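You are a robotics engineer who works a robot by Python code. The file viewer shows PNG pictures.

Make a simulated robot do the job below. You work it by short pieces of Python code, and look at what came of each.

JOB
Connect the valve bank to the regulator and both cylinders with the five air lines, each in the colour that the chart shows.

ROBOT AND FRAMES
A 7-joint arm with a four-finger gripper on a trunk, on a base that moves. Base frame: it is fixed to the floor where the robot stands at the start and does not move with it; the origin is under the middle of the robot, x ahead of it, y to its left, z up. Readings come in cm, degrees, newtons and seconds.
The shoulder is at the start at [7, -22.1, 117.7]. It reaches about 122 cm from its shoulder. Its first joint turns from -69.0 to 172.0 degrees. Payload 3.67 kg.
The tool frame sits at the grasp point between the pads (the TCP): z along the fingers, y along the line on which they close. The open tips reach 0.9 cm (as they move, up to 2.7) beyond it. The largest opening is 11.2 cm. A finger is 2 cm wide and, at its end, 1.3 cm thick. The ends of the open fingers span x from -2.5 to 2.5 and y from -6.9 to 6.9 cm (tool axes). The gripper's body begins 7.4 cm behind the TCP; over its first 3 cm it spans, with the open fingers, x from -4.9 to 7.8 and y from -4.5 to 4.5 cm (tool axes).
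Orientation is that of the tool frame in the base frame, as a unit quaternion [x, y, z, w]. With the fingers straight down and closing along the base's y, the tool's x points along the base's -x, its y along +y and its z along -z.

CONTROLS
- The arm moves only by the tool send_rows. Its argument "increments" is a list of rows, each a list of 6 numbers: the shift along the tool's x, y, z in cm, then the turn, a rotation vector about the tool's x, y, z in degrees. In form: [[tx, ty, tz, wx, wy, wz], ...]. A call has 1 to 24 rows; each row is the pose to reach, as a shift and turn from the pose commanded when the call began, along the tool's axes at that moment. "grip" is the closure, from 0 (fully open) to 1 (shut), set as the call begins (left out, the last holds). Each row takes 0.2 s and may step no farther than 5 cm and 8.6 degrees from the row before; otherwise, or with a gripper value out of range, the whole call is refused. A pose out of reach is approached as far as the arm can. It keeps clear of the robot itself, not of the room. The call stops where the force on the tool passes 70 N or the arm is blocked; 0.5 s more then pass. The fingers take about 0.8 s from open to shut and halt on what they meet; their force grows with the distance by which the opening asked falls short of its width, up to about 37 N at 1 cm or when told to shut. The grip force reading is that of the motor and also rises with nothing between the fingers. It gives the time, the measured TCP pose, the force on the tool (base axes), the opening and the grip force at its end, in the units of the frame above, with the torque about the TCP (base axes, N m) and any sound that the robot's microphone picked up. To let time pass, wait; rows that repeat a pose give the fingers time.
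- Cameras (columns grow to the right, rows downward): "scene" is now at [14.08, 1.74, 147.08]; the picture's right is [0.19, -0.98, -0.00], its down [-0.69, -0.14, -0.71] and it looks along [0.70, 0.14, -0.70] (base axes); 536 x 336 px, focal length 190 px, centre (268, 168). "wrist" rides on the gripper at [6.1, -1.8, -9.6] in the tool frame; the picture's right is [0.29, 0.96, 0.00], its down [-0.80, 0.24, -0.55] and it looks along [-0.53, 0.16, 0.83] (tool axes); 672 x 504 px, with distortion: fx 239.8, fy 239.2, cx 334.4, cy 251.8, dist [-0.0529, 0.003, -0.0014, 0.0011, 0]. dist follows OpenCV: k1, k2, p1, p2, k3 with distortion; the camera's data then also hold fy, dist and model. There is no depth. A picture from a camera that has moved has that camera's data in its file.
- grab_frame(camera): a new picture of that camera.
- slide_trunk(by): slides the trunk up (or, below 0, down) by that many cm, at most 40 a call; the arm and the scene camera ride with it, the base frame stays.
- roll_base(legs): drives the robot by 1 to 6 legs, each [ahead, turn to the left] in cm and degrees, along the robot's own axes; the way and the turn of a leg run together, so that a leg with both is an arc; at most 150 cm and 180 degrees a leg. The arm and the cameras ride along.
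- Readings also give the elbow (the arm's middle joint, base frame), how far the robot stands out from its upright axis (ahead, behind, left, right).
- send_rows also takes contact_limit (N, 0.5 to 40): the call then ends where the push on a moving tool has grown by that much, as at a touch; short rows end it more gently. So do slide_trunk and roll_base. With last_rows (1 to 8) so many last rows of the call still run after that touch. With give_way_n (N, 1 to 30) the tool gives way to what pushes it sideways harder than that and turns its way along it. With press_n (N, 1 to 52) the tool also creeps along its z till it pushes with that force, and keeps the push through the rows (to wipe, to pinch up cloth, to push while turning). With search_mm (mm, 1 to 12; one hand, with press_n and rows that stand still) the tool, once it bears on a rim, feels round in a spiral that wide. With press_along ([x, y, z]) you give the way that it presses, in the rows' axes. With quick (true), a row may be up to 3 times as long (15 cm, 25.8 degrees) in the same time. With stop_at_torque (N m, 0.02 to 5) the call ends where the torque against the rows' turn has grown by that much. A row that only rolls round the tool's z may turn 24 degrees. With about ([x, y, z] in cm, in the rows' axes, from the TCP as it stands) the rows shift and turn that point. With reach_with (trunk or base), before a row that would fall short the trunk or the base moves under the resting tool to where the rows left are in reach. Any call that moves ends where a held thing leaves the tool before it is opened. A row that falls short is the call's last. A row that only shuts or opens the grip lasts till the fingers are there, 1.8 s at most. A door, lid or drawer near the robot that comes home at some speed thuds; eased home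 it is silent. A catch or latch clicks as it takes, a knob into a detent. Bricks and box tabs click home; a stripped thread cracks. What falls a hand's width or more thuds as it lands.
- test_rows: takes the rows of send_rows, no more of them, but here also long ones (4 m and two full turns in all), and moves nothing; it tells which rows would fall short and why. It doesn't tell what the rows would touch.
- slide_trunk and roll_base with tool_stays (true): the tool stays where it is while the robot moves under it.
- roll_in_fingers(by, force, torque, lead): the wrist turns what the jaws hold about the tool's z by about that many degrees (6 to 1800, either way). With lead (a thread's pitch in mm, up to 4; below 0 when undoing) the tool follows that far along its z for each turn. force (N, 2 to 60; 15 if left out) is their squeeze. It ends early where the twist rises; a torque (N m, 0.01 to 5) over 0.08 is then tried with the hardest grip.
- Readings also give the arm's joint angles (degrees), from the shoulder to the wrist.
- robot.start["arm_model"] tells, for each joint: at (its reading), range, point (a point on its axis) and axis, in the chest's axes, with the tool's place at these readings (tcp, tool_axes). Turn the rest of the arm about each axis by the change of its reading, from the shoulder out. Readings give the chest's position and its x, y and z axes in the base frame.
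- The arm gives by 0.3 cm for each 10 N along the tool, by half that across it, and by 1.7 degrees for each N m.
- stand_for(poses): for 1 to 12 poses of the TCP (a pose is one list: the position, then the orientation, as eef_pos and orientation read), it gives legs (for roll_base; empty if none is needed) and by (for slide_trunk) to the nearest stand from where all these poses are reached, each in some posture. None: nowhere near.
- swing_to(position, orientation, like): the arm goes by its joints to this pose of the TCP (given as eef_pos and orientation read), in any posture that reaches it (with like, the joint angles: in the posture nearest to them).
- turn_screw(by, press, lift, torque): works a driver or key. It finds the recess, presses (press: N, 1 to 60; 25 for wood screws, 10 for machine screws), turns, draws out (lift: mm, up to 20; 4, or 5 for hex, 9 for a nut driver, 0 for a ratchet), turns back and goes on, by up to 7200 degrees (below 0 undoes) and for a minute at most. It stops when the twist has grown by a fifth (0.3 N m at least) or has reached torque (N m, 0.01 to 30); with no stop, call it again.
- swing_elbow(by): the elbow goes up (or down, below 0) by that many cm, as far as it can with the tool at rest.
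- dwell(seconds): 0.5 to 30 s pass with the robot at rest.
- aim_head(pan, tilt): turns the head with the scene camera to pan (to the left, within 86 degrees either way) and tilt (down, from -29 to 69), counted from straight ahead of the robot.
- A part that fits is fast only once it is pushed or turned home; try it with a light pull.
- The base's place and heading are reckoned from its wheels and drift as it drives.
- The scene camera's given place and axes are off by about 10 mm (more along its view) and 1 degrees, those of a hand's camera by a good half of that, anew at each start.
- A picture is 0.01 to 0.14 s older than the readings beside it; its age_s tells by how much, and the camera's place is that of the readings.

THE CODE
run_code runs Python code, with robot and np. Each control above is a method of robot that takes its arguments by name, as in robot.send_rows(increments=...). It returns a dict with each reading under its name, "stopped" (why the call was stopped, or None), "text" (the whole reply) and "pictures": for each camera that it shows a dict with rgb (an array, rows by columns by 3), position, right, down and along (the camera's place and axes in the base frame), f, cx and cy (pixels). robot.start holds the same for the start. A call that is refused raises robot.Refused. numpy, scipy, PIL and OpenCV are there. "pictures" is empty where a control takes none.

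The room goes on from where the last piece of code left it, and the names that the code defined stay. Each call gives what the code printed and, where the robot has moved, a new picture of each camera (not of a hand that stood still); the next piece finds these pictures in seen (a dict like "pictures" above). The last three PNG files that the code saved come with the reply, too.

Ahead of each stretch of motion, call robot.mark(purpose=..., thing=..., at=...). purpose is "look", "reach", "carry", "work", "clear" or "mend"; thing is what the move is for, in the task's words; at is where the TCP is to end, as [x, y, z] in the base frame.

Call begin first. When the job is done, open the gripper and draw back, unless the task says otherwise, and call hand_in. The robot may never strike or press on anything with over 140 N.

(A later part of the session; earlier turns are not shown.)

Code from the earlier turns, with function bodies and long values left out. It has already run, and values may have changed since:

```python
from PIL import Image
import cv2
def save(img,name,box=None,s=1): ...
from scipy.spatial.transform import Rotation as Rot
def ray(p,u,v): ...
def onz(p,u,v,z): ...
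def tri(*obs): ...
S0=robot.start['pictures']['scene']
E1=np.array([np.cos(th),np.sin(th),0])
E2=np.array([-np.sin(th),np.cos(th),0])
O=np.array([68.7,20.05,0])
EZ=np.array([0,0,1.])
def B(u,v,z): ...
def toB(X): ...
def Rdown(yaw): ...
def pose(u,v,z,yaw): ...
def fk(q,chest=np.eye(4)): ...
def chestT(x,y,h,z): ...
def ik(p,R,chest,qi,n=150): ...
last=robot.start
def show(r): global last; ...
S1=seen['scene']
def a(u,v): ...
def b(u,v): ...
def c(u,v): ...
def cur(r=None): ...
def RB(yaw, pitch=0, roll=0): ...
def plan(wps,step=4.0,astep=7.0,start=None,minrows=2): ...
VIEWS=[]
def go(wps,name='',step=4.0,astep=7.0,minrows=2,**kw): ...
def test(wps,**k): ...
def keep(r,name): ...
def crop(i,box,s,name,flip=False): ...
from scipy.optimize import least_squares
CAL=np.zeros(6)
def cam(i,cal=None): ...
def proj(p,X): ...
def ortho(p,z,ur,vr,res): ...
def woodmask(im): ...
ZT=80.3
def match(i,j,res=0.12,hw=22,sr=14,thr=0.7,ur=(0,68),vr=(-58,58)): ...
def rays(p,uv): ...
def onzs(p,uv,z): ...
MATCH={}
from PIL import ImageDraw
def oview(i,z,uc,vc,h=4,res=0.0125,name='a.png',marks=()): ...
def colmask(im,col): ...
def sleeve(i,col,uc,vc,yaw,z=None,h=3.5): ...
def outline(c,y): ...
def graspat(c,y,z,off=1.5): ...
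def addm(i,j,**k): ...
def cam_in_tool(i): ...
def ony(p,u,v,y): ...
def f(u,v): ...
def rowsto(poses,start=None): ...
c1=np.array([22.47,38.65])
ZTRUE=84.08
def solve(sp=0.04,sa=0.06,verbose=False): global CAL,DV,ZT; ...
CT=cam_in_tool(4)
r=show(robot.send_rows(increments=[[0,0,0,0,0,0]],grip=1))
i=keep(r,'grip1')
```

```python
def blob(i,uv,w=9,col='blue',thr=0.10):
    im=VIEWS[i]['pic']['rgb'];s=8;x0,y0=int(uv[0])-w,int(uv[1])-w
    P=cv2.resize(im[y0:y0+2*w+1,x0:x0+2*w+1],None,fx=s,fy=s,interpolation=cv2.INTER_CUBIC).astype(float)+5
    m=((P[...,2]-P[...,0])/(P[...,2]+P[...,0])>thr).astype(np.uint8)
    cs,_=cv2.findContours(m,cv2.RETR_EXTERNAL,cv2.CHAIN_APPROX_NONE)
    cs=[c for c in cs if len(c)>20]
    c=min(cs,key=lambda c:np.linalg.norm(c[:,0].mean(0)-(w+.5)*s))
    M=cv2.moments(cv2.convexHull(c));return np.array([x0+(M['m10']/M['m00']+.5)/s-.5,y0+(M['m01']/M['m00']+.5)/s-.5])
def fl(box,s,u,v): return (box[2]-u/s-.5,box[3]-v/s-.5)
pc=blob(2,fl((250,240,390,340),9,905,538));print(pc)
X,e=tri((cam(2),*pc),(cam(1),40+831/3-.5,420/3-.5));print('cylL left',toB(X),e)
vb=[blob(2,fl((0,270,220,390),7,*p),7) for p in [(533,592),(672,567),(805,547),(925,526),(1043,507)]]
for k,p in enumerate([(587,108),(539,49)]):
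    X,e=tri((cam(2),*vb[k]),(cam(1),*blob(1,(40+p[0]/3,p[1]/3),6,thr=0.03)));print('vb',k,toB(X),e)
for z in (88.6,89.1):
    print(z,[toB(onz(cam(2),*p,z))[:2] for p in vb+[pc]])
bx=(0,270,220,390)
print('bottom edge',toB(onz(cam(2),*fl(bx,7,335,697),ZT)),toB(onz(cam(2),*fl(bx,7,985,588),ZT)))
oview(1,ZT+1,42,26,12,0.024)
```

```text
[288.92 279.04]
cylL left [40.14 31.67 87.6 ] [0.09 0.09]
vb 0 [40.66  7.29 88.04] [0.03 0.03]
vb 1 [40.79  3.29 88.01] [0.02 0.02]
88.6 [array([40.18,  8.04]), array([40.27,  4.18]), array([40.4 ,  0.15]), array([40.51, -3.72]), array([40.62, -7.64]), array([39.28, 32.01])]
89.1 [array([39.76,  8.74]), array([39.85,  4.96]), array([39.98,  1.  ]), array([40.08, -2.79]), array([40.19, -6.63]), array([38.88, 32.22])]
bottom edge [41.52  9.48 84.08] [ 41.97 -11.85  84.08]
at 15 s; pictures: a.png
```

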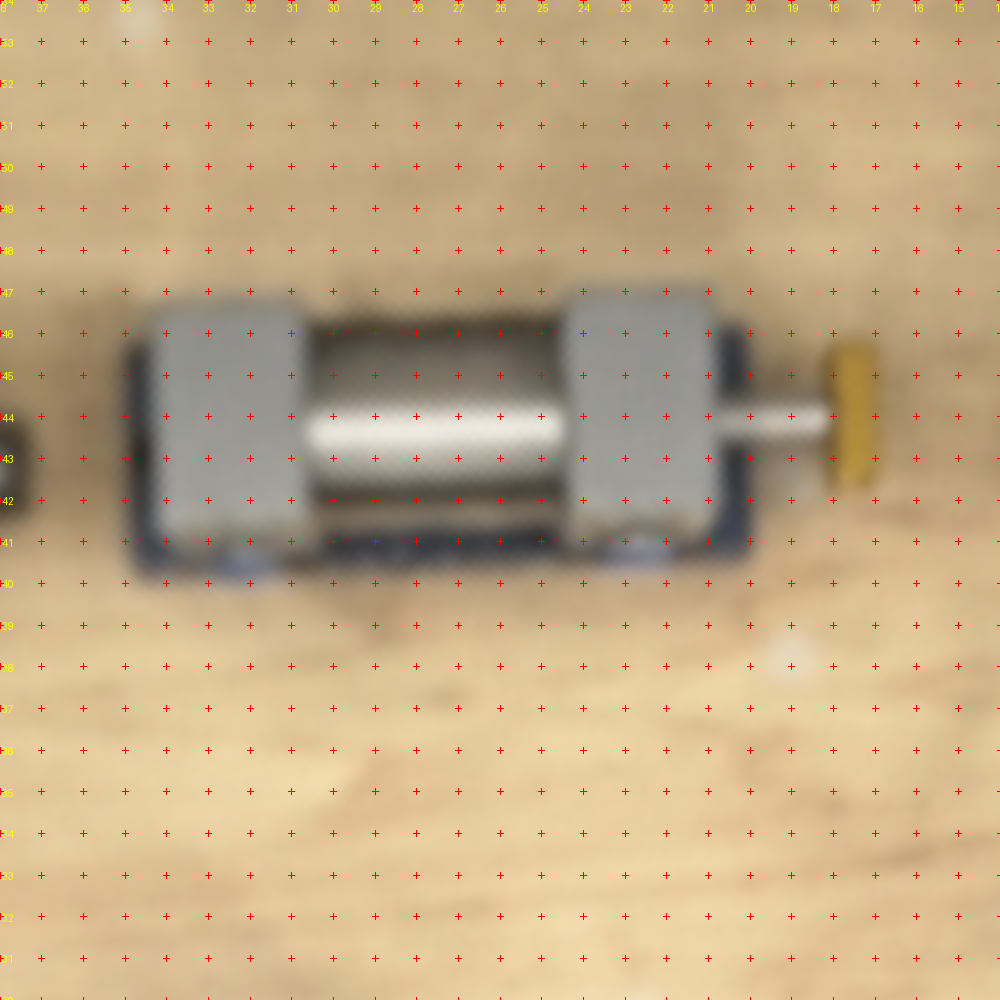

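```python
PY=1.55
DP=np.array([np.cos(np.radians(PY)),np.sin(np.radians(PY)),0]);NP=np.array([-DP[1],DP[0],0])
def portpose(port,rel,yaw=PY):
    # TCP pose such that the port (bench coords) is at rel in tool axes
    R=RB(yaw);return (B(*port)-R.apply(rel),R)
PORT={'L1':np.array([40.14,31.67,87.6])}
for rel in [(-9,0.6,3),(-8,0.6,2.5),(-9,0.3,3),(-7,0.7,2.1)]:
    print(rel,proj(CT,rel),proj(CT,np.array(rel)+[-0.5,0,-1.9]))
robot.mark(purpose='carry',thing='blue air line to the left cylinder port',at=portpose(PORT['L1'],(-2.8,0,2.05))[0].tolist())
r=go([(B(22.8,38.8,90.3),RB(-38)),portpose(PORT['L1'],(-8.6,0.6,3))],'L1a',step=2.5,astep=6)
i=len(VIEWS)-1;crop(i,(270,220,380,350),8,'a.png',True)
```

```text
(-9, 0.6, 3) [[312.51 313.82]] [[309.2  337.24]]
(-8, 0.6, 2.5) [[315.2  310.49]] [[311.89 334.99]]
(-9, 0.3, 3) [[308.92 313.09]] [[305.36 336.52]]
(-7, 0.7, 2.1) [[319.56 306.05]] [[316.4  331.53]]
t 17.3 stop None B [31.64 30.95 90.7 ] F [0.5, -0.4, 0.1] T [-0.02, 0.01, -0.02] gap 1.21 gf 36.8 q [121.1, -3.9, 1.4, 110.0, 3.8, -11.2, 34.7] elbow [ 21.45  23.29 159.1 ] chestz 135.58
["joints allow a turn about the tool's z of: [160.0, -270.0]"]
  rows 10 err [0.05 0.13 0.1 ] [ 0.21  0.15 -0.18] view 6
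at 17 s; pictures: scene, wrist, a.png
```

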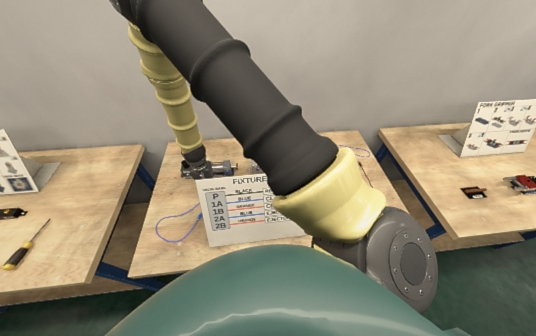

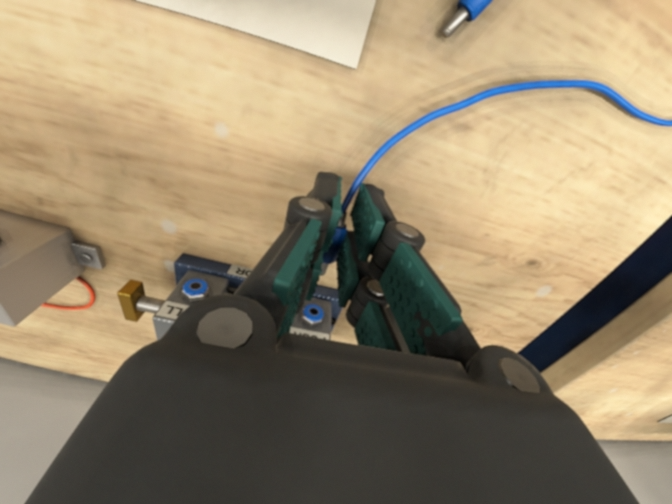

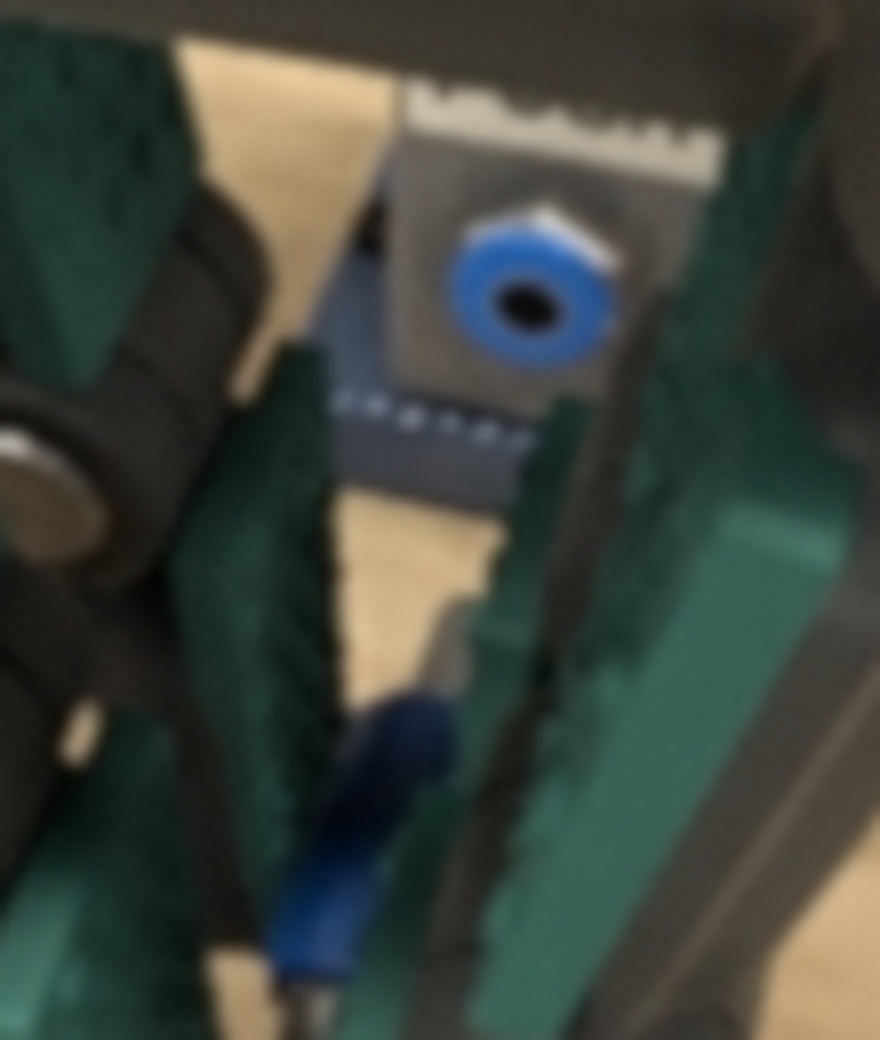

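```python
crop(6,(140,240,360,345),6,'a.png',True)
addm(2,6,thr=0.8,res=0.08,ur=(15,45),vr=(5,58));addm(4,6,thr=0.8,res=0.08,ur=(15,45),vr=(5,58));solve(verbose=True)
CT=cam_in_tool(6)
def hole(i,uv,w=5):
    im=VIEWS[i]['pic']['rgb'].astype(float);x0,y0=int(round(uv[0]))-w,int(round(uv[1]))-w
    P=cv2.resize(im[y0:y0+2*w+1,x0:x0+2*w+1,2],None,fx=8,fy=8,interpolation=cv2.INTER_CUBIC)
    t=(P.min()+np.percentile(P,75))/2;m=(P<t).astype(np.uint8)
    n,lab,st,ce=cv2.connectedComponentsWithStats(m);k=1+np.argmin(np.linalg.norm(ce[1:]-(w+.5)*8,axis=1))
    return np.array([x0,y0])+(ce[k]+.5)/8-.5
pb=blob(6,(313,312),14);ph=hole(6,pb);print(pb,ph)
pb2=blob(6,(195,287),15);ph2=hole(6,pb2);print(pb2,ph2)
h2=hole(2,pc,3);print(pc,h2)
for n,o in [('ring',[(cam(2),*pc),(cam(6),*pb),(cam(1),40+831/3-.5,420/3-.5)]),('hole',[(cam(2),*h2),(cam(6),*ph),(cam(1),40+831/3-.5,420/3-.5)]),('pull',[(cam(6),*ph2),(cam(1),40+751/3-.5,316/3-.5)])]:
    X,e=tri(*o);print(n,toB(X),e)
for z in (87.4,87.6,87.8): print(z,toB(onz(cam(6),*ph,z)),toB(onz(cam(6),*ph2,z)))
crop(6,(305,215,355,290),14,'b.png')
crop(5,(305,215,355,290),14,'c.png')
```

```text
(2, 6) 80
(4, 6) 34
CAL [-0.25  0.41 -0.42 -0.58  0.33 -0.04] ZT 84.077 sd [0.11 0.08 0.07 0.05 0.19 0.28 0.03] n 368 rms px 0.111
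   1 [-0.01 -0.01  0.    0.03 -0.06 -0.  ]
   2 [-0.    0.04  0.01 -0.01  0.08  0.01]
   3 [ 0.01 -0.02  0.02 -0.04  0.02 -0.05]
   4 [-0.02 -0.02 -0.01  0.02  0.01  0.05]
   6 [ 0.03  0.02 -0.03 -0.   -0.05 -0.01]
[313.27 312.19] [313.42 310.98]
[194.79 286.52] [195.1  285.36]
[288.92 279.04] [288.72 278.43]
ring [40.12 31.75 87.82] [0.16 0.11 0.1 ]
hole [40.11 31.74 87.71] [0.19 0.12 0.13]
pull [40.38 22.72 87.74] [0.05 0.05]
87.4 [40.48 31.93 87.4 ] [40.74 22.52 87.4 ]
87.6 [40.26 31.88 87.6 ] [40.52 22.61 87.6 ]
87.8 [40.04 31.84 87.8 ] [40.29 22.7  87.8 ]
at 17 s; pictures: a.png, b.png, c.png
```

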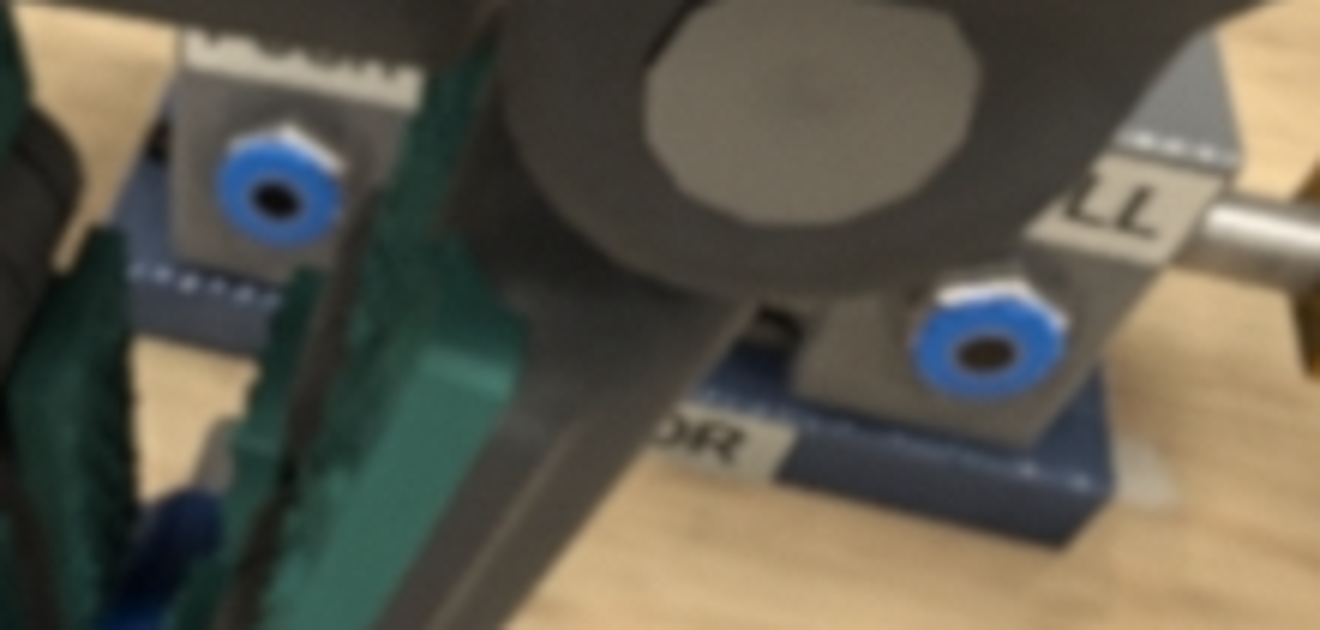

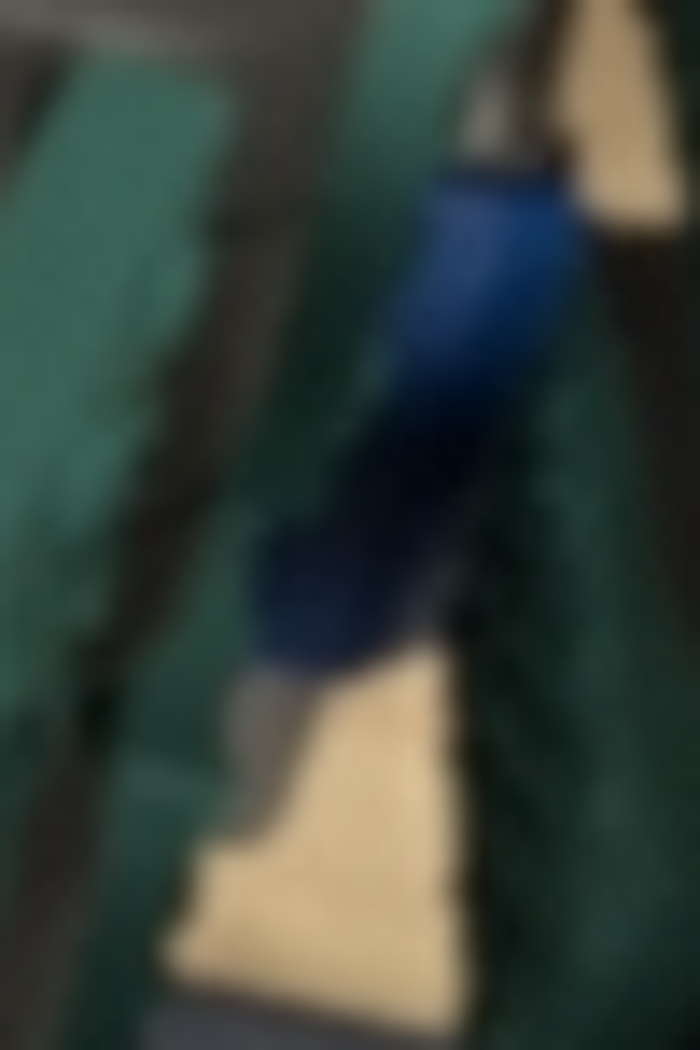

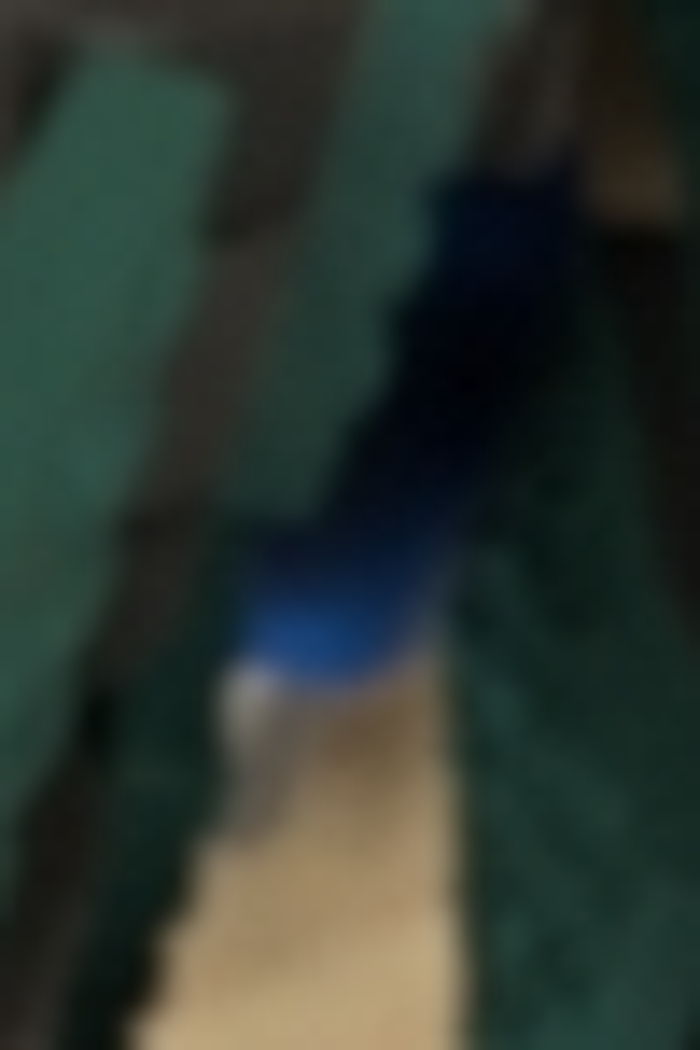

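```python
def camd(i): return cam(i,CAL+DV.get(i,0))
X,e=tri((camd(2),*h2),(camd(6),*ph),(camd(1),40+831/3-.5,420/3-.5));print(toB(X),e)
X,e=tri((camd(2),*h2),(camd(6),*ph));print(toB(X),e)
print('tip',onz(CT,322.4,272.7,2.07),ony(CT,322.4,272.7,0))
print('tip on table view4',toB(onz(camd(4),285+265/7-.5,150+862/7-.5,ZT+.6)), VIEWS[4]['R'].inv().apply(onz(cam(4),285+265/7-.5,150+862/7-.5,ZT+.6)-VIEWS[4]['p']))
PORT['L1']=toB(onz(cam(6),*ph,87.72));PORT['L2']=toB(onz(cam(6),*ph2,87.72));print(PORT)
TIP=onz(CT,322.4,272.7,2.07)
r=go([portpose(PORT['L1'],TIP+[-1.0,0,0])],'L1b',step=1.5)
i=len(VIEWS)-1
def insview(i,port,tip,name='a.png',box=(290,235,360,315),s=13):
    im=Image.fromarray(VIEWS[i]['pic']['rgb']).crop(box);im=im.resize((im.width*s,im.height*s),Image.BICUBIC);d=ImageDraw.Draw(im)
    T=lambda uv:[((u+.5-box[0])*s,(v+.5-box[1])*s) for u,v in uv]
    t=np.linspace(0,2*np.pi,40)
    for rad in (0.27,0.8):
        d.line(T(proj(cam(i),[B(*(port+rad*(np.cos(a_)*NP+np.sin(a_)*EZ))) for a_ in t])),fill=(255,255,0))
    ct=cam_in_tool(i)
    d.line(T(proj(ct,[tip+0.2*np.array([0,np.cos(a_),np.sin(a_)]) for a_ in t])),fill=(255,0,0))
    im.save(name)
    print('port in tool - tip',VIEWS[i]['R'].inv().apply(B(*port)-VIEWS[i]['p'])-tip)
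insview(i,PORT['L1'],TIP)
```

```text
[40.16 31.73 87.7 ] [0.15 0.15 0.12]
[39.74 31.79 88.08] [0.02 0.02]
tip [-3.77  0.15  2.07] [-3.12  0.    1.26]
tip on table view4 [24.35 36.91 84.68] [-3.98  0.08  2.13]
{'L1': array([40.13, 31.86, 87.72]), 'L2': array([40.38, 22.67, 87.72])}
t 18.7 stop None B [35.33 31.56 89.68] F [0.6, 0.1, 0.0] T [-0.03, -0.03, -0.04] gap 1.21 gf 37.1 q [118.9, -2.0, 0.5, 105.1, 3.2, -13.7, 33.4] elbow [ 23.35  22.59 157.25] chestz 135.58
["joints allow a turn about the tool's z of: [190.0, -270.0]"]
  rows 4 err [-0.04 -0.03 -0.11] [-0.23 -0.04 -0.18] view 7
port in tool - tip [-1.04 -0.   -0.11]
at 19 s; pictures: scene, wrist, a.png
```

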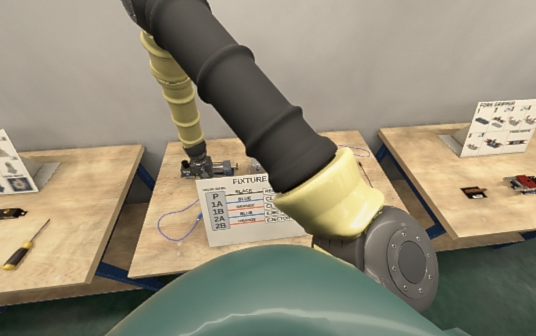

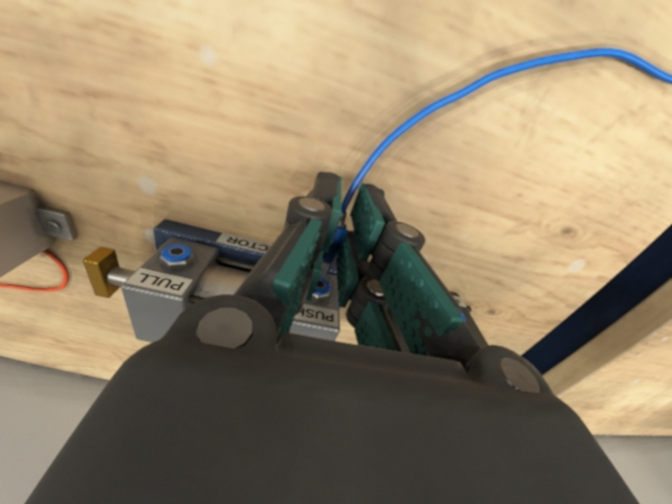

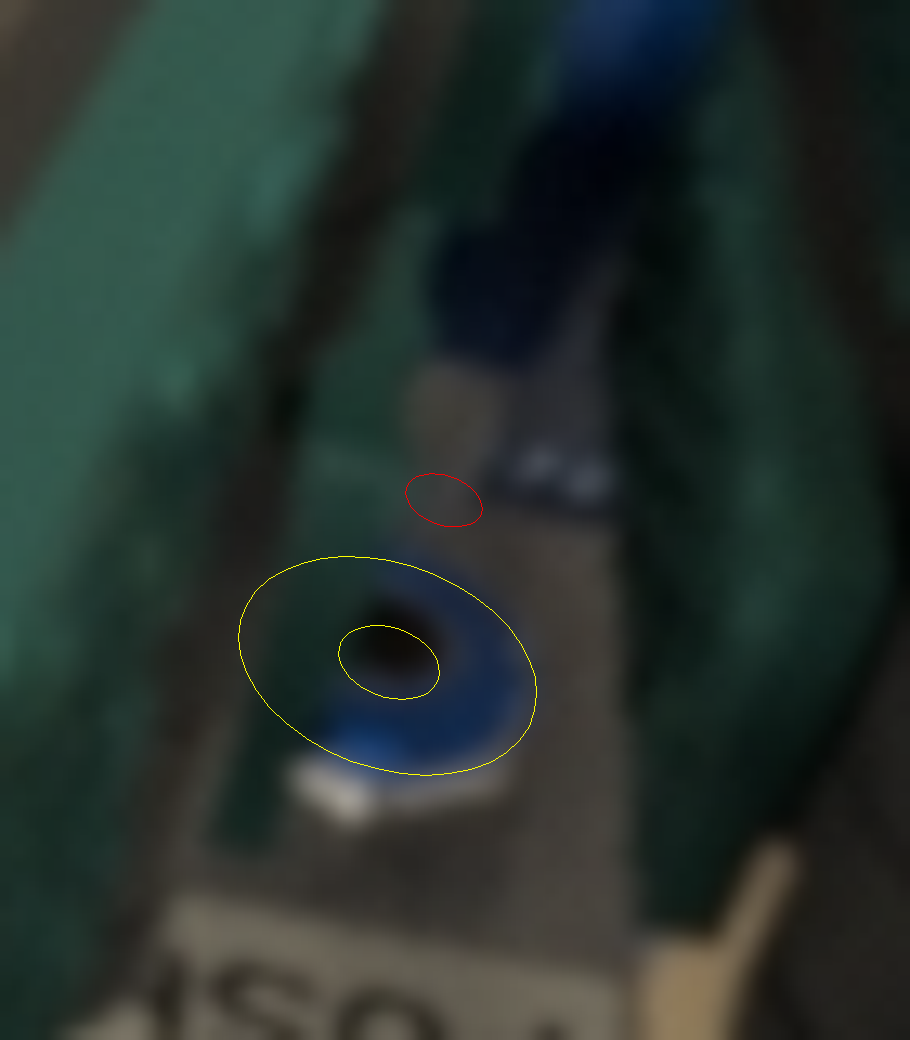

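```python
addm(6,7,thr=0.8,res=0.06,ur=(15,42),vr=(5,58));addm(2,7,thr=0.8,res=0.08,ur=(15,45),vr=(5,58));solve(0.06,0.1,verbose=True)
CT=cam_in_tool(7)
h7=np.array([290+396/13-.5,235+636/13-.5]);print(h7)
pb72=blob(7,(176,253),17);h72=hole(7,pb72);print(pb72,h72)
for n,o in [('L1 267',[(camd(2),*h2),(camd(6),*ph),(camd(7),*h7)]),('L1 67',[(camd(6),*ph),(camd(7),*h7)]),('L1 27',[(camd(2),*h2),(camd(7),*h7)]),('L2 67',[(camd(6),*ph2),(camd(7),*h72)])]:
    X,e=tri(*o);print(n,toB(X),e)
def faceview(i,port,w=3,h=3,res=0.01,name='a.png'):
    c=camd(i);a_=np.arange(w,-w,-res);b_=np.arange(h,-h,-res);A_,B_=np.meshgrid(a_,b_)
    XB=port+A_[...,None]*NP+B_[...,None]*EZ
    X=O+XB[...,:1]*E1+XB[...,1:2]*E2+XB[...,2:]*EZ
    uv=proj(c,X.reshape(-1,3)).reshape(A_.shape+(2,)).astype(np.float32)
    I=Image.fromarray(cv2.remap(c['rgb'],uv[...,0],uv[...,1],cv2.INTER_CUBIC));d=ImageDraw.Draw(I)
    for rad in (0.27,0.8): d.ellipse([(w-rad)/res,(h-rad)/res,(w+rad)/res,(h+rad)/res],outline=(255,255,0))
    return I
X=toB(tri((camd(6),*ph2),(camd(7),*h72))[0]);X1=toB(tri((camd(2),*h2),(camd(6),*ph),(camd(7),*h7))[0])
Image.fromarray(np.r_[np.concatenate([np.array(faceview(i,X,2,2)) for i in (1,6,7)],1),np.concatenate([np.array(faceview(i,X1,2,2)) for i in (2,6,7)],1)]).save('a.png')
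```

```text
(6, 7) 156
(2, 7) 53
CAL [-0.18  0.42 -0.44 -0.59  0.17  0.17] ZT 84.076 sd [0.12 0.09 0.08 0.06 0.2  0.29 0.03] n 577 rms px 0.109
   1 [-0.01 -0.01 -0.    0.05 -0.08 -0.01]
   2 [-0.03  0.04  0.03 -0.01  0.11  0.02]
   3 [ 0.01 -0.04  0.04 -0.04  0.04 -0.04]
   4 [-0.01 -0.04  0.    0.02  0.03  0.06]
   6 [-0.01 -0.01 -0.02  0.   -0.04 -0.  ]
   7 [ 0.04  0.06 -0.06 -0.04 -0.07 -0.02]
[319.96 283.42]
[175.83 252.46] [176.07 250.88]
L1 267 [39.68 31.78 88.14] [0.02 0.04 0.04]
L1 67 [39.62 31.77 88.21] [0.04 0.04]
L1 27 [39.63 31.81 88.19] [0.01 0.01]
L2 67 [39.98 22.78 88.07] [0. 0.]
at 19 s; pictures: a.png
```

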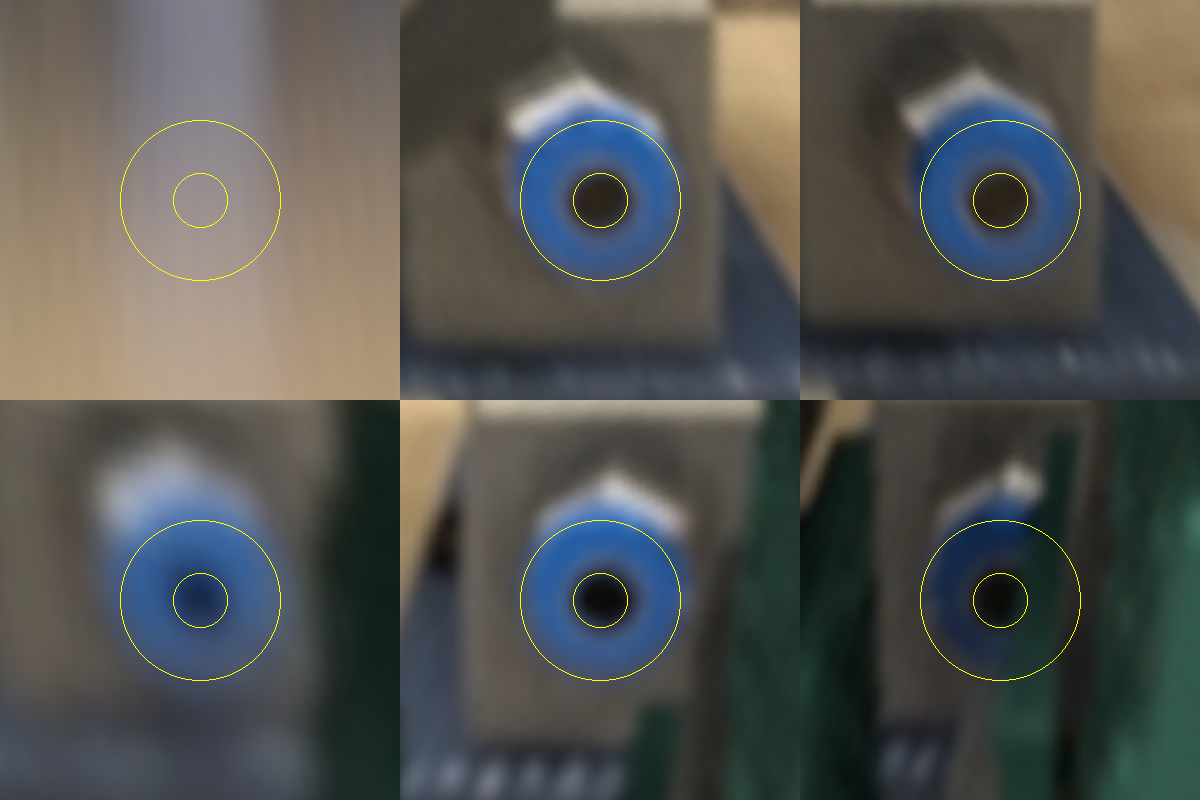

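```python
def relport(i,port):
    c=camd(i);ct=cam_in_tool(i);X=B(*port)-c['position']
    return ct['position']+(X@c['right'])*ct['right']+(X@c['down'])*ct['down']+(X@c['along'])*ct['along']
PORT['L1']=toB(onz(camd(7),*h7,88.1));PORT['L2']=toB(onz(camd(7),*h72,88.1));print(PORT)
TIP=onz(CT,322.4,272.7,2.07);print('tip',TIP)
d=relport(7,PORT['L1'])-TIP;print(d)
robot.mark(purpose='work',thing='push blue air line into EJECTOR PUSH',at=portpose(PORT['L1'],TIP+[1.1,0,0])[0].tolist())
rows=[[0,d[1],d[2],0,0,0],[-0.1,d[1],d[2],0,0,0]]+[[x,d[1],d[2],0,0,0] for x in np.arange(-0.25,d[0]-1.3,-0.12)]
r=show(robot.send_rows(increments=np.round(rows,3).tolist(),contact_limit=6))
i=keep(r,'L1c');insview(i,PORT['L1'],TIP)
```

```text
{'L1': array([39.72, 31.83, 88.1 ]), 'L2': array([39.96, 22.79, 88.1 ])}
tip [-3.77  0.09  2.07]
[-0.6   0.01 -0.4 ]
t 22.2 stop stopped in row 15: the force on the tool changed by as much as was asked; the commanded pose now lies on the row's line, as far along as the tool got B [36.58 31.47 90.09] F [-0.3, 1.6, -0.7] T [0.01, 0.01, 0.04] gap 1.21 gf 37.2 q [119.1, -1.4, 0.2, 103.9, 2.9, -15.0, 32.9] elbow [ 23.42  21.98 157.66] chestz 135.58
["joints allow a turn about the tool's z of: [190.0, -260.0]", "stopped in row 15: the force on the tool changed by as much as was asked; the commanded pose now lies on the row's line, as far along as the tool got"]
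port in tool - tip [ 0.63  0.16 -0.08]
at 22 s; pictures: scene, wrist, a.png
```

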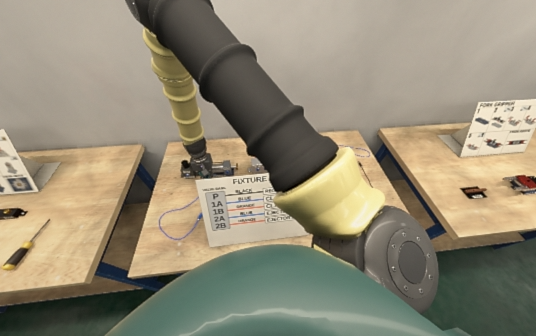

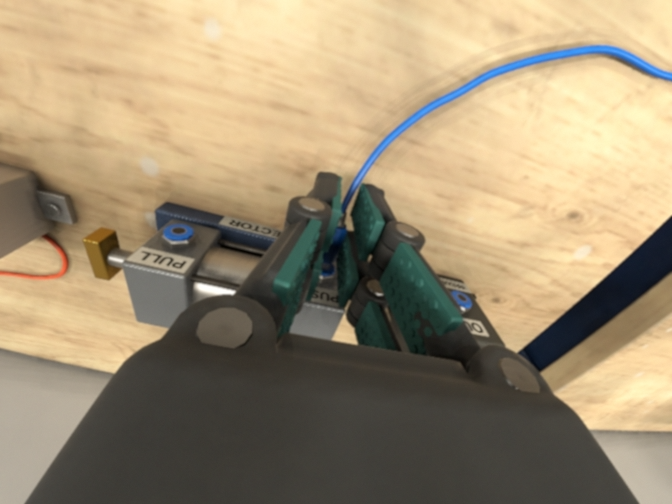

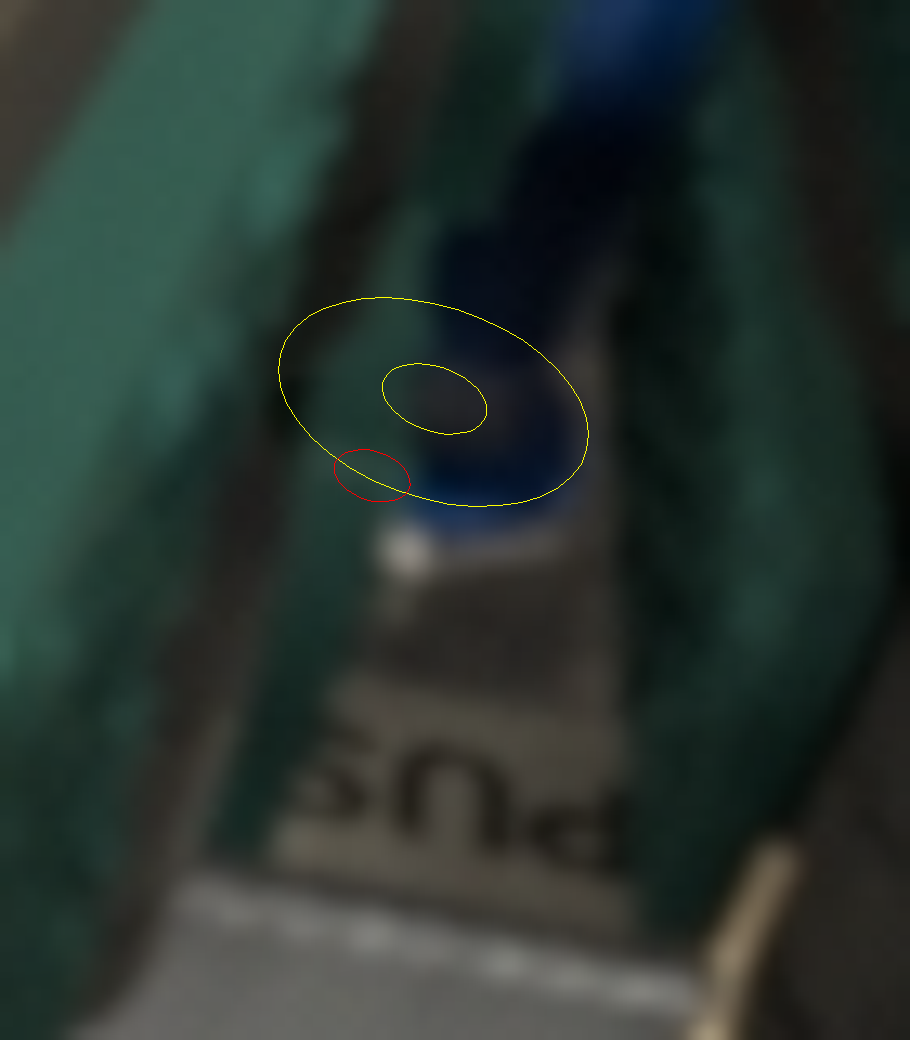

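```python
for i in range(len(VIEWS)):
    V=VIEWS[i];print(i,V['R'].inv().apply(V['pic']['position']-V['p']),V['R'].inv().apply(V['pic']['along'])*100)
rows=[[x,0,0,0,0,0] for x in np.arange(-0.12,-1.1,-0.12)]
r=show(robot.send_rows(increments=np.round(rows,3).tolist(),contact_limit=25))
i=keep(r,'L1d');insview(i,PORT['L1'],TIP)
```

```text
0 [ 6.07 -1.69 -9.57] [-53.11  15.97  83.21]
1 [ 6.14 -1.82 -9.67] [-53.07  16.09  83.22]
2 [ 6.26 -1.97 -9.69] [-53.18  15.72  83.21]
3 [ 6.11 -1.91 -9.64] [-52.91  15.81  83.37]
4 [ 6.06 -1.94 -9.63] [-53.11  15.99  83.21]
5 [ 6.12 -1.76 -9.75] [-53.15  15.93  83.2 ]
6 [ 6.23 -1.86 -9.63] [-53.15  15.97  83.19]
7 [ 6.11 -1.93 -9.57] [-52.82  16.    83.39]
8 [ 6.26 -1.68 -9.75] [-53.06  16.08  83.23]
t 24.2 stop None B [37.08 31.57 90.15] F [-13.4, -1.5, -1.4] T [-0.06, 0.31, 0.04] gap 1.21 gf 36.8 q [118.7, -1.0, 0.1, 102.8, 2.9, -16.3, 32.7] elbow [ 23.57  21.99 157.25] chestz 135.58
["joints allow a turn about the tool's z of: [190.0, -260.0]", 'heard: snap']
port in tool - tip [ 1.11  0.1  -0.04]
at 24 s; pictures: scene, wrist, a.png
```

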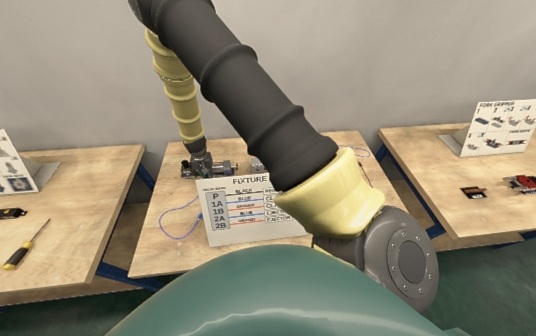

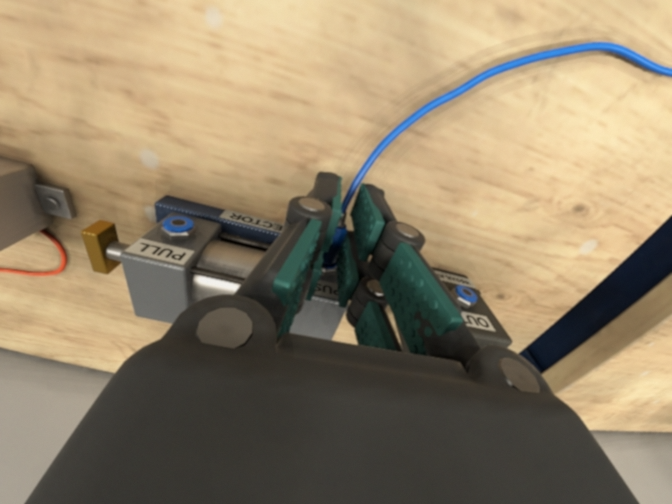

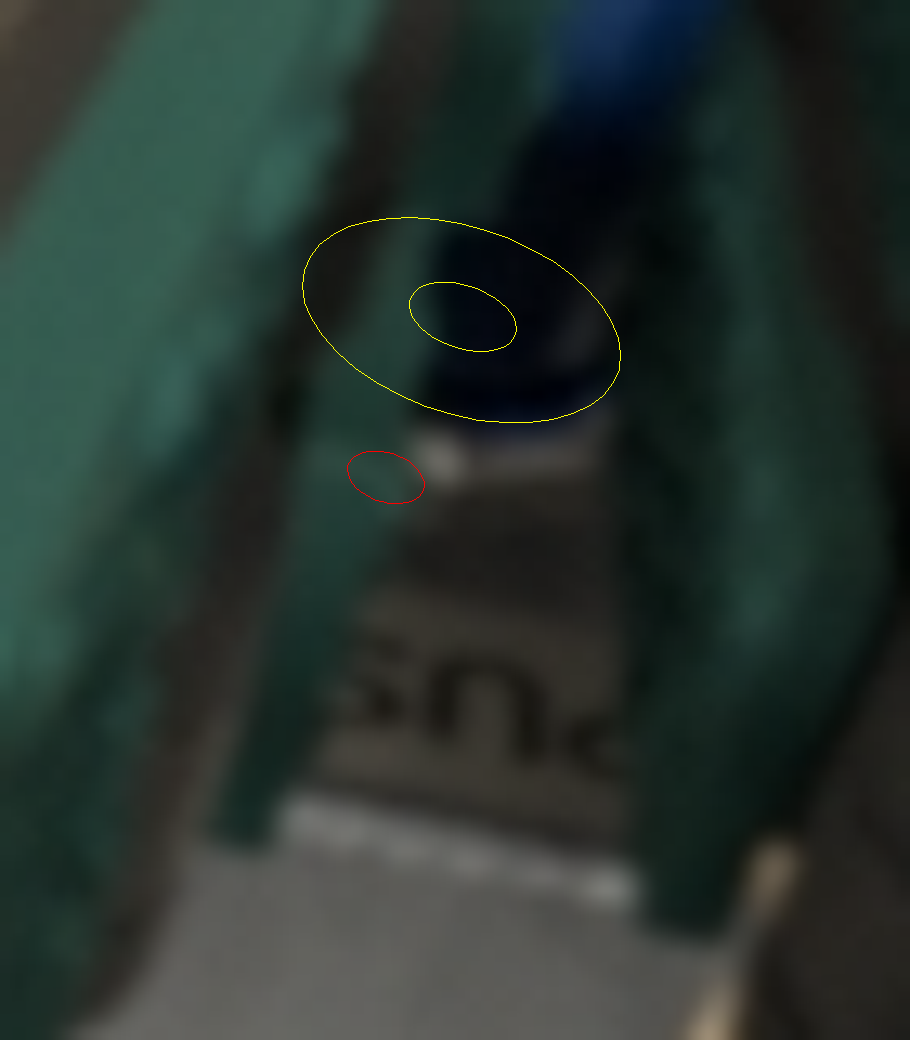

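```python
def camM(p):
    M=np.stack([p['right'],p['down'],p['along']],1);U,_,Vt=np.linalg.svd(M);return U@Vt
NOMP=np.mean([V['R'].inv().apply(V['pic']['position']-V['p']) for V in VIEWS],0)
NOMR=Rot.from_matrix([V['R'].inv().as_matrix()@camM(V['pic']) for V in VIEWS]).mean()
print(NOMP)
def cam_in_tool(i=None):
    M=NOMR.as_matrix();d=dict(VIEWS[0]['pic']);d.update(position=NOMP,right=M[:,0],down=M[:,1],along=M[:,2]);return cam(d)
CT=cam_in_tool()
def toolpose(i):
    c=camd(i);R=Rot.from_matrix(camM(c)@camM(CT).T);return c['position']-R.apply(CT['position']),R
r=show(robot.send_rows(increments=[[0.45,0,0,0,0,0],[0.7,0,0,0,0,0],[0.9,0,0,0,0,0],[0.9,0,0,0,0,0]]))
i=keep(r,'L1pull')
print([toB(toolpose(k)[0]) for k in (5,7,8,9,10)],relport(10,PORT['L1']),onz(CT,322.4,272.7,2.07))
```

```text
[ 6.15 -1.83 -9.65]
t 25.1 stop None B [37.1  31.62 90.09] F [5.4, 5.5, -0.1] T [0.1, -0.09, 0.09] gap 1.21 gf 36.5 q [119.0, -1.5, -0.1, 103.6, 3.0, -14.7, 32.9] elbow [ 23.74  21.96 157.59] chestz 135.67
["joints allow a turn about the tool's z of: [190.0, -260.0]"]
[array([21.58, 39.58, 86.8 ]), array([35.36, 31.49, 89.67]), array([36.47, 31.63, 90.19]), array([37.08, 31.69, 90.13]), array([37.02, 31.6 , 90.07])] [-2.69  0.14  1.99] [-3.85  0.21  2.07]
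at 25 s; pictures: scene, wrist
```

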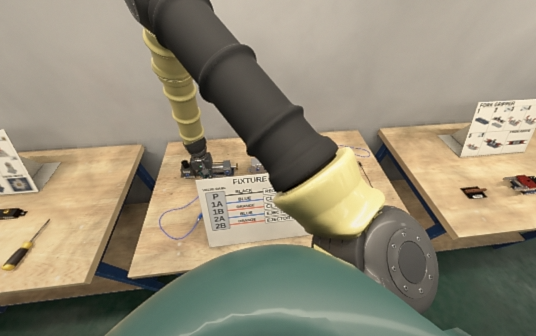

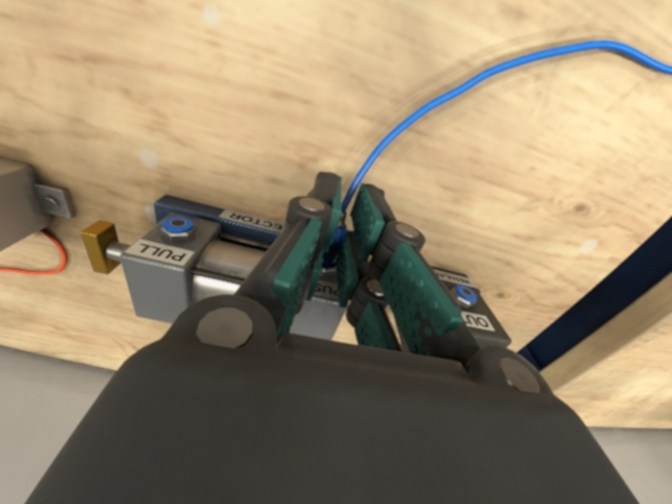

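```python
def b(u,v): return (camd(1),40+u/3-.5,0+v/3-.5)
print('chartTL',toB(tri(a(286,403),b(1146,150))[0]))
for z in (108,110,112): print(z,toB(onz(*b(1146,150),z)),toB(onz(*b(1066,0),z)))
print('BL',toB(onz(*b(1222,40),ZT+.4)),'foot',toB(onz(camd(6),357,66,ZT+.3)))
print('in v2',proj(camd(2),[B(19.5,29.5,110),B(5,29.3,84.5)]))
def armview(S,p,R,name,s=8):
    pts=proj(S,[p+R.apply([0,0,z]) for z in (3,-35)]);c=pts.mean(0);h=max(np.ptp(pts,axis=0).max()*0.6,30)
    box=(int(c[0]-h),int(c[1]-h),int(c[0]+h),int(c[1]+h))
    im=Image.fromarray((255*(S['rgb']/255.)**0.7).astype(np.uint8)).crop(box);im=im.resize((im.width*s,im.height*s),Image.BICUBIC);d=ImageDraw.Draw(im)
    t=np.linspace(0,2*np.pi,40)
    for z in (-8,-12,-16,-22):
        d.line([((u+.5-box[0])*s,(v+.5-box[1])*s) for u,v in proj(S,[p+R.apply([5*np.cos(a_),5*np.sin(a_),z]) for a_ in t])],fill=(255,0,0))
    im.save(name)
armview(S1,VIEWS[1]['p'],VIEWS[1]['R'],'a.png',6)
armview(S0,VIEWS[0]['p'],VIEWS[0]['R'],'b.png',5)
oview(6,ZT+.6,24,38,9,0.02,'c.png')
```

```text
chartTL [ 19.64  29.75 109.7 ]
108 [ 19.24  29.52 108.  ] [ 19.53  23.1  108.  ]
110 [ 19.86  29.37 110.  ] [ 20.13  23.28 110.  ]
112 [ 20.47  29.22 112.  ] [ 20.74  23.45 112.  ]
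BL [ 5.05 28.84 84.48] foot [23.98 29.58 84.38]
in v2 [[-231.25  250.06]
 [ 146.38  -64.25]]
at 25 s; pictures: a.png, b.png, c.png
```

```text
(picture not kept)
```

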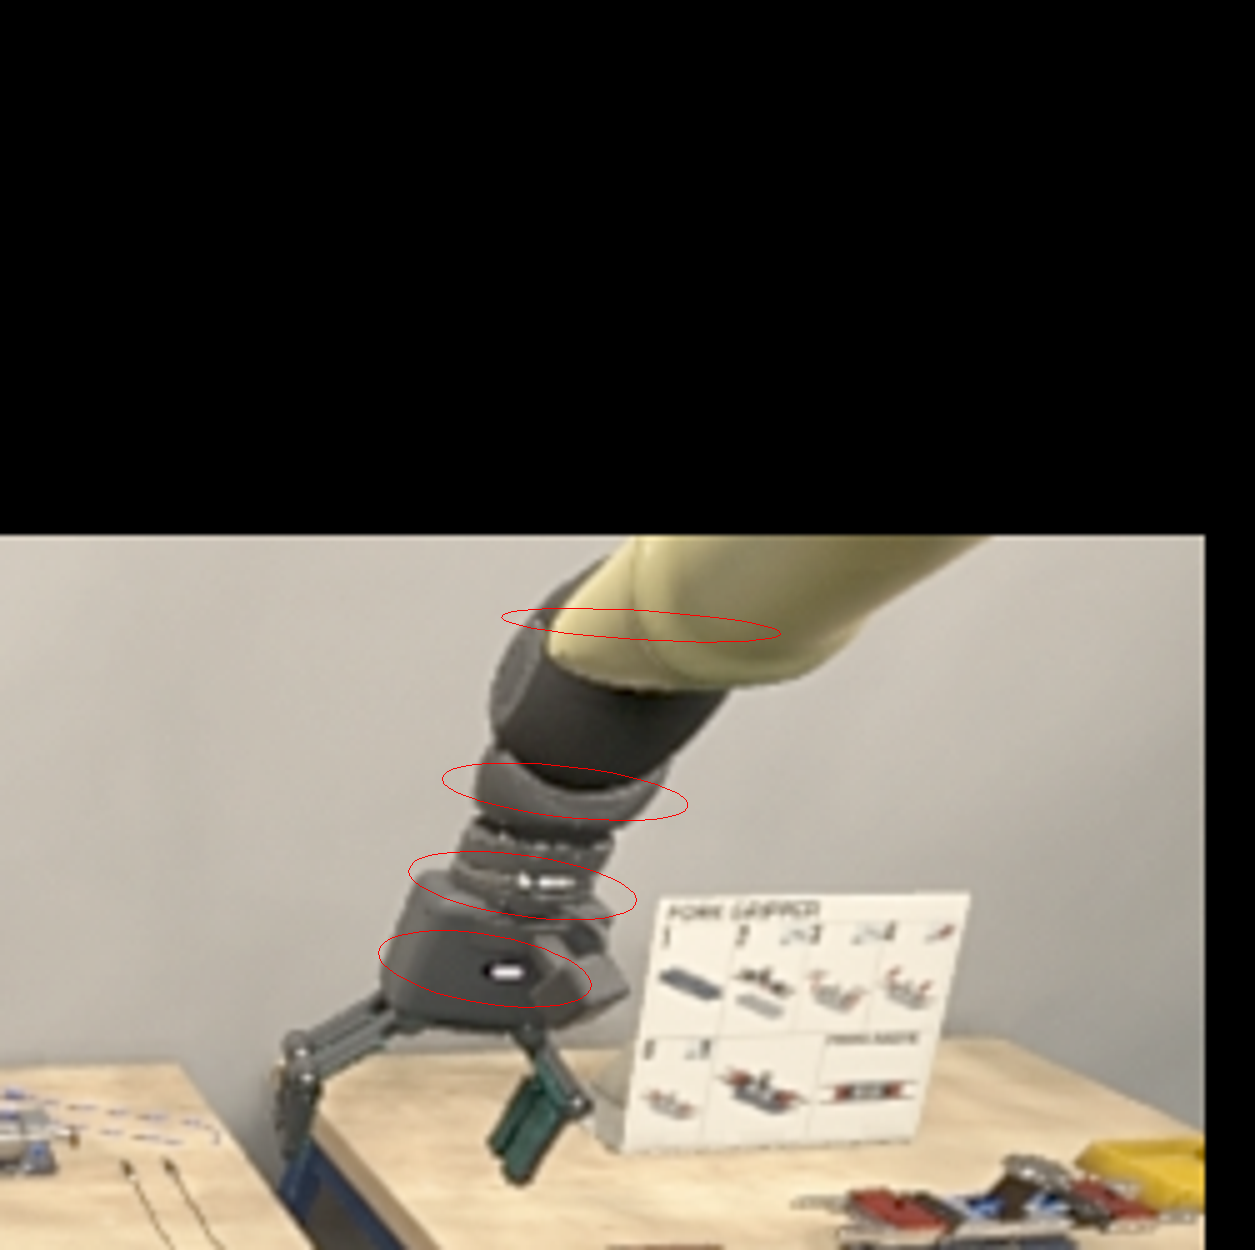

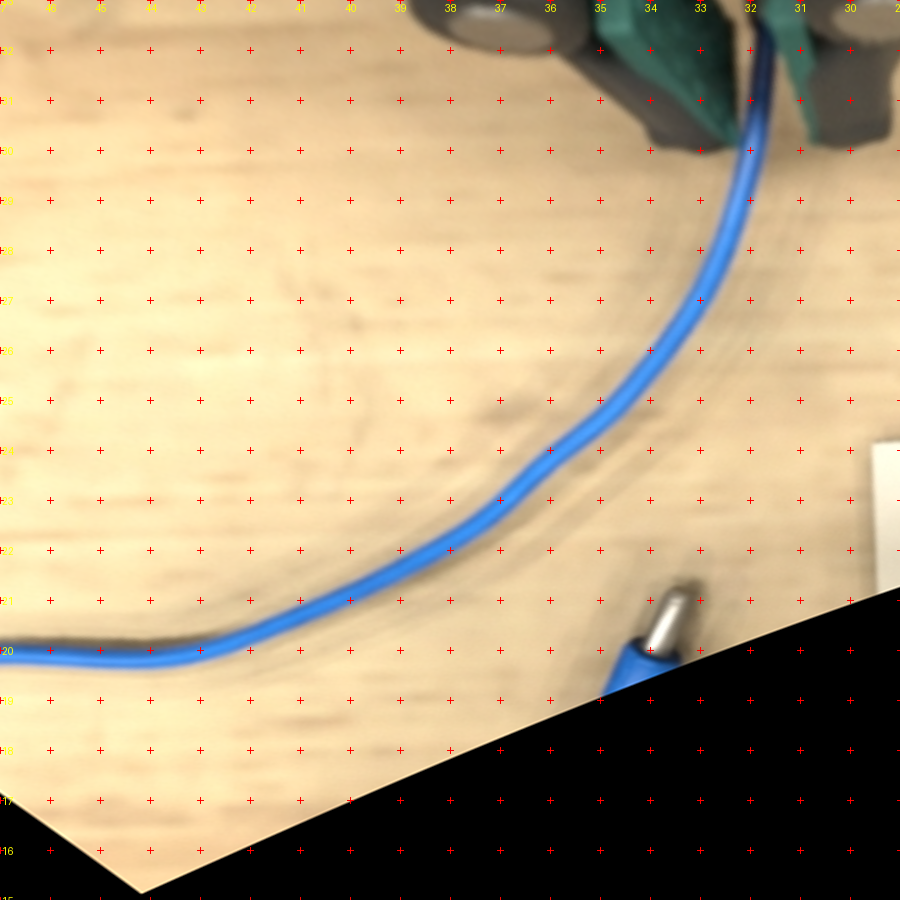

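```python
def cur(r=None):
    r=r or last
    if VIEWS[-1].get('clock')==r['clock']: return toolpose(len(VIEWS)-1)
    return np.array(r['eef_pos'],float),Rot.from_quat(r['orientation'])
def keep(r,name):
    g=robot.grab_frame(camera='wrist')
    VIEWS.append(dict(name=name,p=np.array(r['eef_pos'],float),R=Rot.from_quat(r['orientation']),pic=g['pictures']['wrist'],gap=r['finger_gap'],q=r['joint angles'],clock=r['clock']))
    return len(VIEWS)-1
def graspat(c,y,z,off=1.45,roll=0):
    # z: TCP height; the plug's axis stays on the tool's x-z plane
    R=RB(y,0,roll);h=(z-(ZT+.6))/np.cos(np.radians(roll))
    return (B(c[0],c[1],ZT+.6)-R.apply([-off,0,h]),R)
def release(thing,g=0.76):
    p,R=cur();robot.mark(purpose='clear',thing=thing,at=(p+[0,0,4]).tolist())
    r=show(robot.send_rows(increments=[[0,0,0,0,0,0]],grip=g));return keep(r,'rel')
def up(dz=3.5,back=0.7):
    p,R=cur();return (p+R.apply([back,0,0])+[0,0,dz],R)
i=release('blue air line in EJECTOR PUSH');crop(i,(285,200,385,330),7,'b.png',True)
robot.mark(purpose='reach',thing='left blue air line, free plug',at=graspat((18.9,34.6),-25,86.95,roll=4)[0].tolist())
r=go([up(),(B(27,36,94),RB(-12,0,3)),graspat((19.3,35.2),-25,91,roll=4)],'pre2',step=3,astep=6)
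i=len(VIEWS)-1
c2,y2=sleeve(i,'blue',18.9,34.6,-25,z=ZT+.75)
oview(i,ZT+.75,19,34.6,4,marks=outline(c2,y2))
```

```text
t 26.6 stop None B [37.07 31.61 90.14] F [0.0, 0.7, -0.2] T [-0.01, -0.02, 0.0] gap 2.66 gf 0.1 q [119.0, -1.5, -0.1, 103.6, 3.0, -14.8, 32.9] elbow [ 23.62  22.12 157.58] chestz 135.68
['mean force: [-0.37, -0.2, 0.23]', "joints allow a turn about the tool's z of: [190.0, -260.0]"]
t 29.0 stop None B [17.89 36.31 91.08] F [0.5, 0.9, 0.1] T [0.03, 0.0, -0.01] gap 2.66 gf 0.1 q [124.3, -19.3, 6.8, 115.6, 23.3, -11.8, 57.7] elbow [ 10.13  32.13 160.11] chestz 135.68
["joints allow a turn about the tool's z of: [10.0, -310.0]"]
  rows 10 err [-0.3   0.02  0.08] [0.17 0.37 0.04] view 12
sleeve [18.84 34.36] yaw -24.0 len 3.03 wid 1.23
at 29 s; pictures: scene, wrist, b.png, a.png
```

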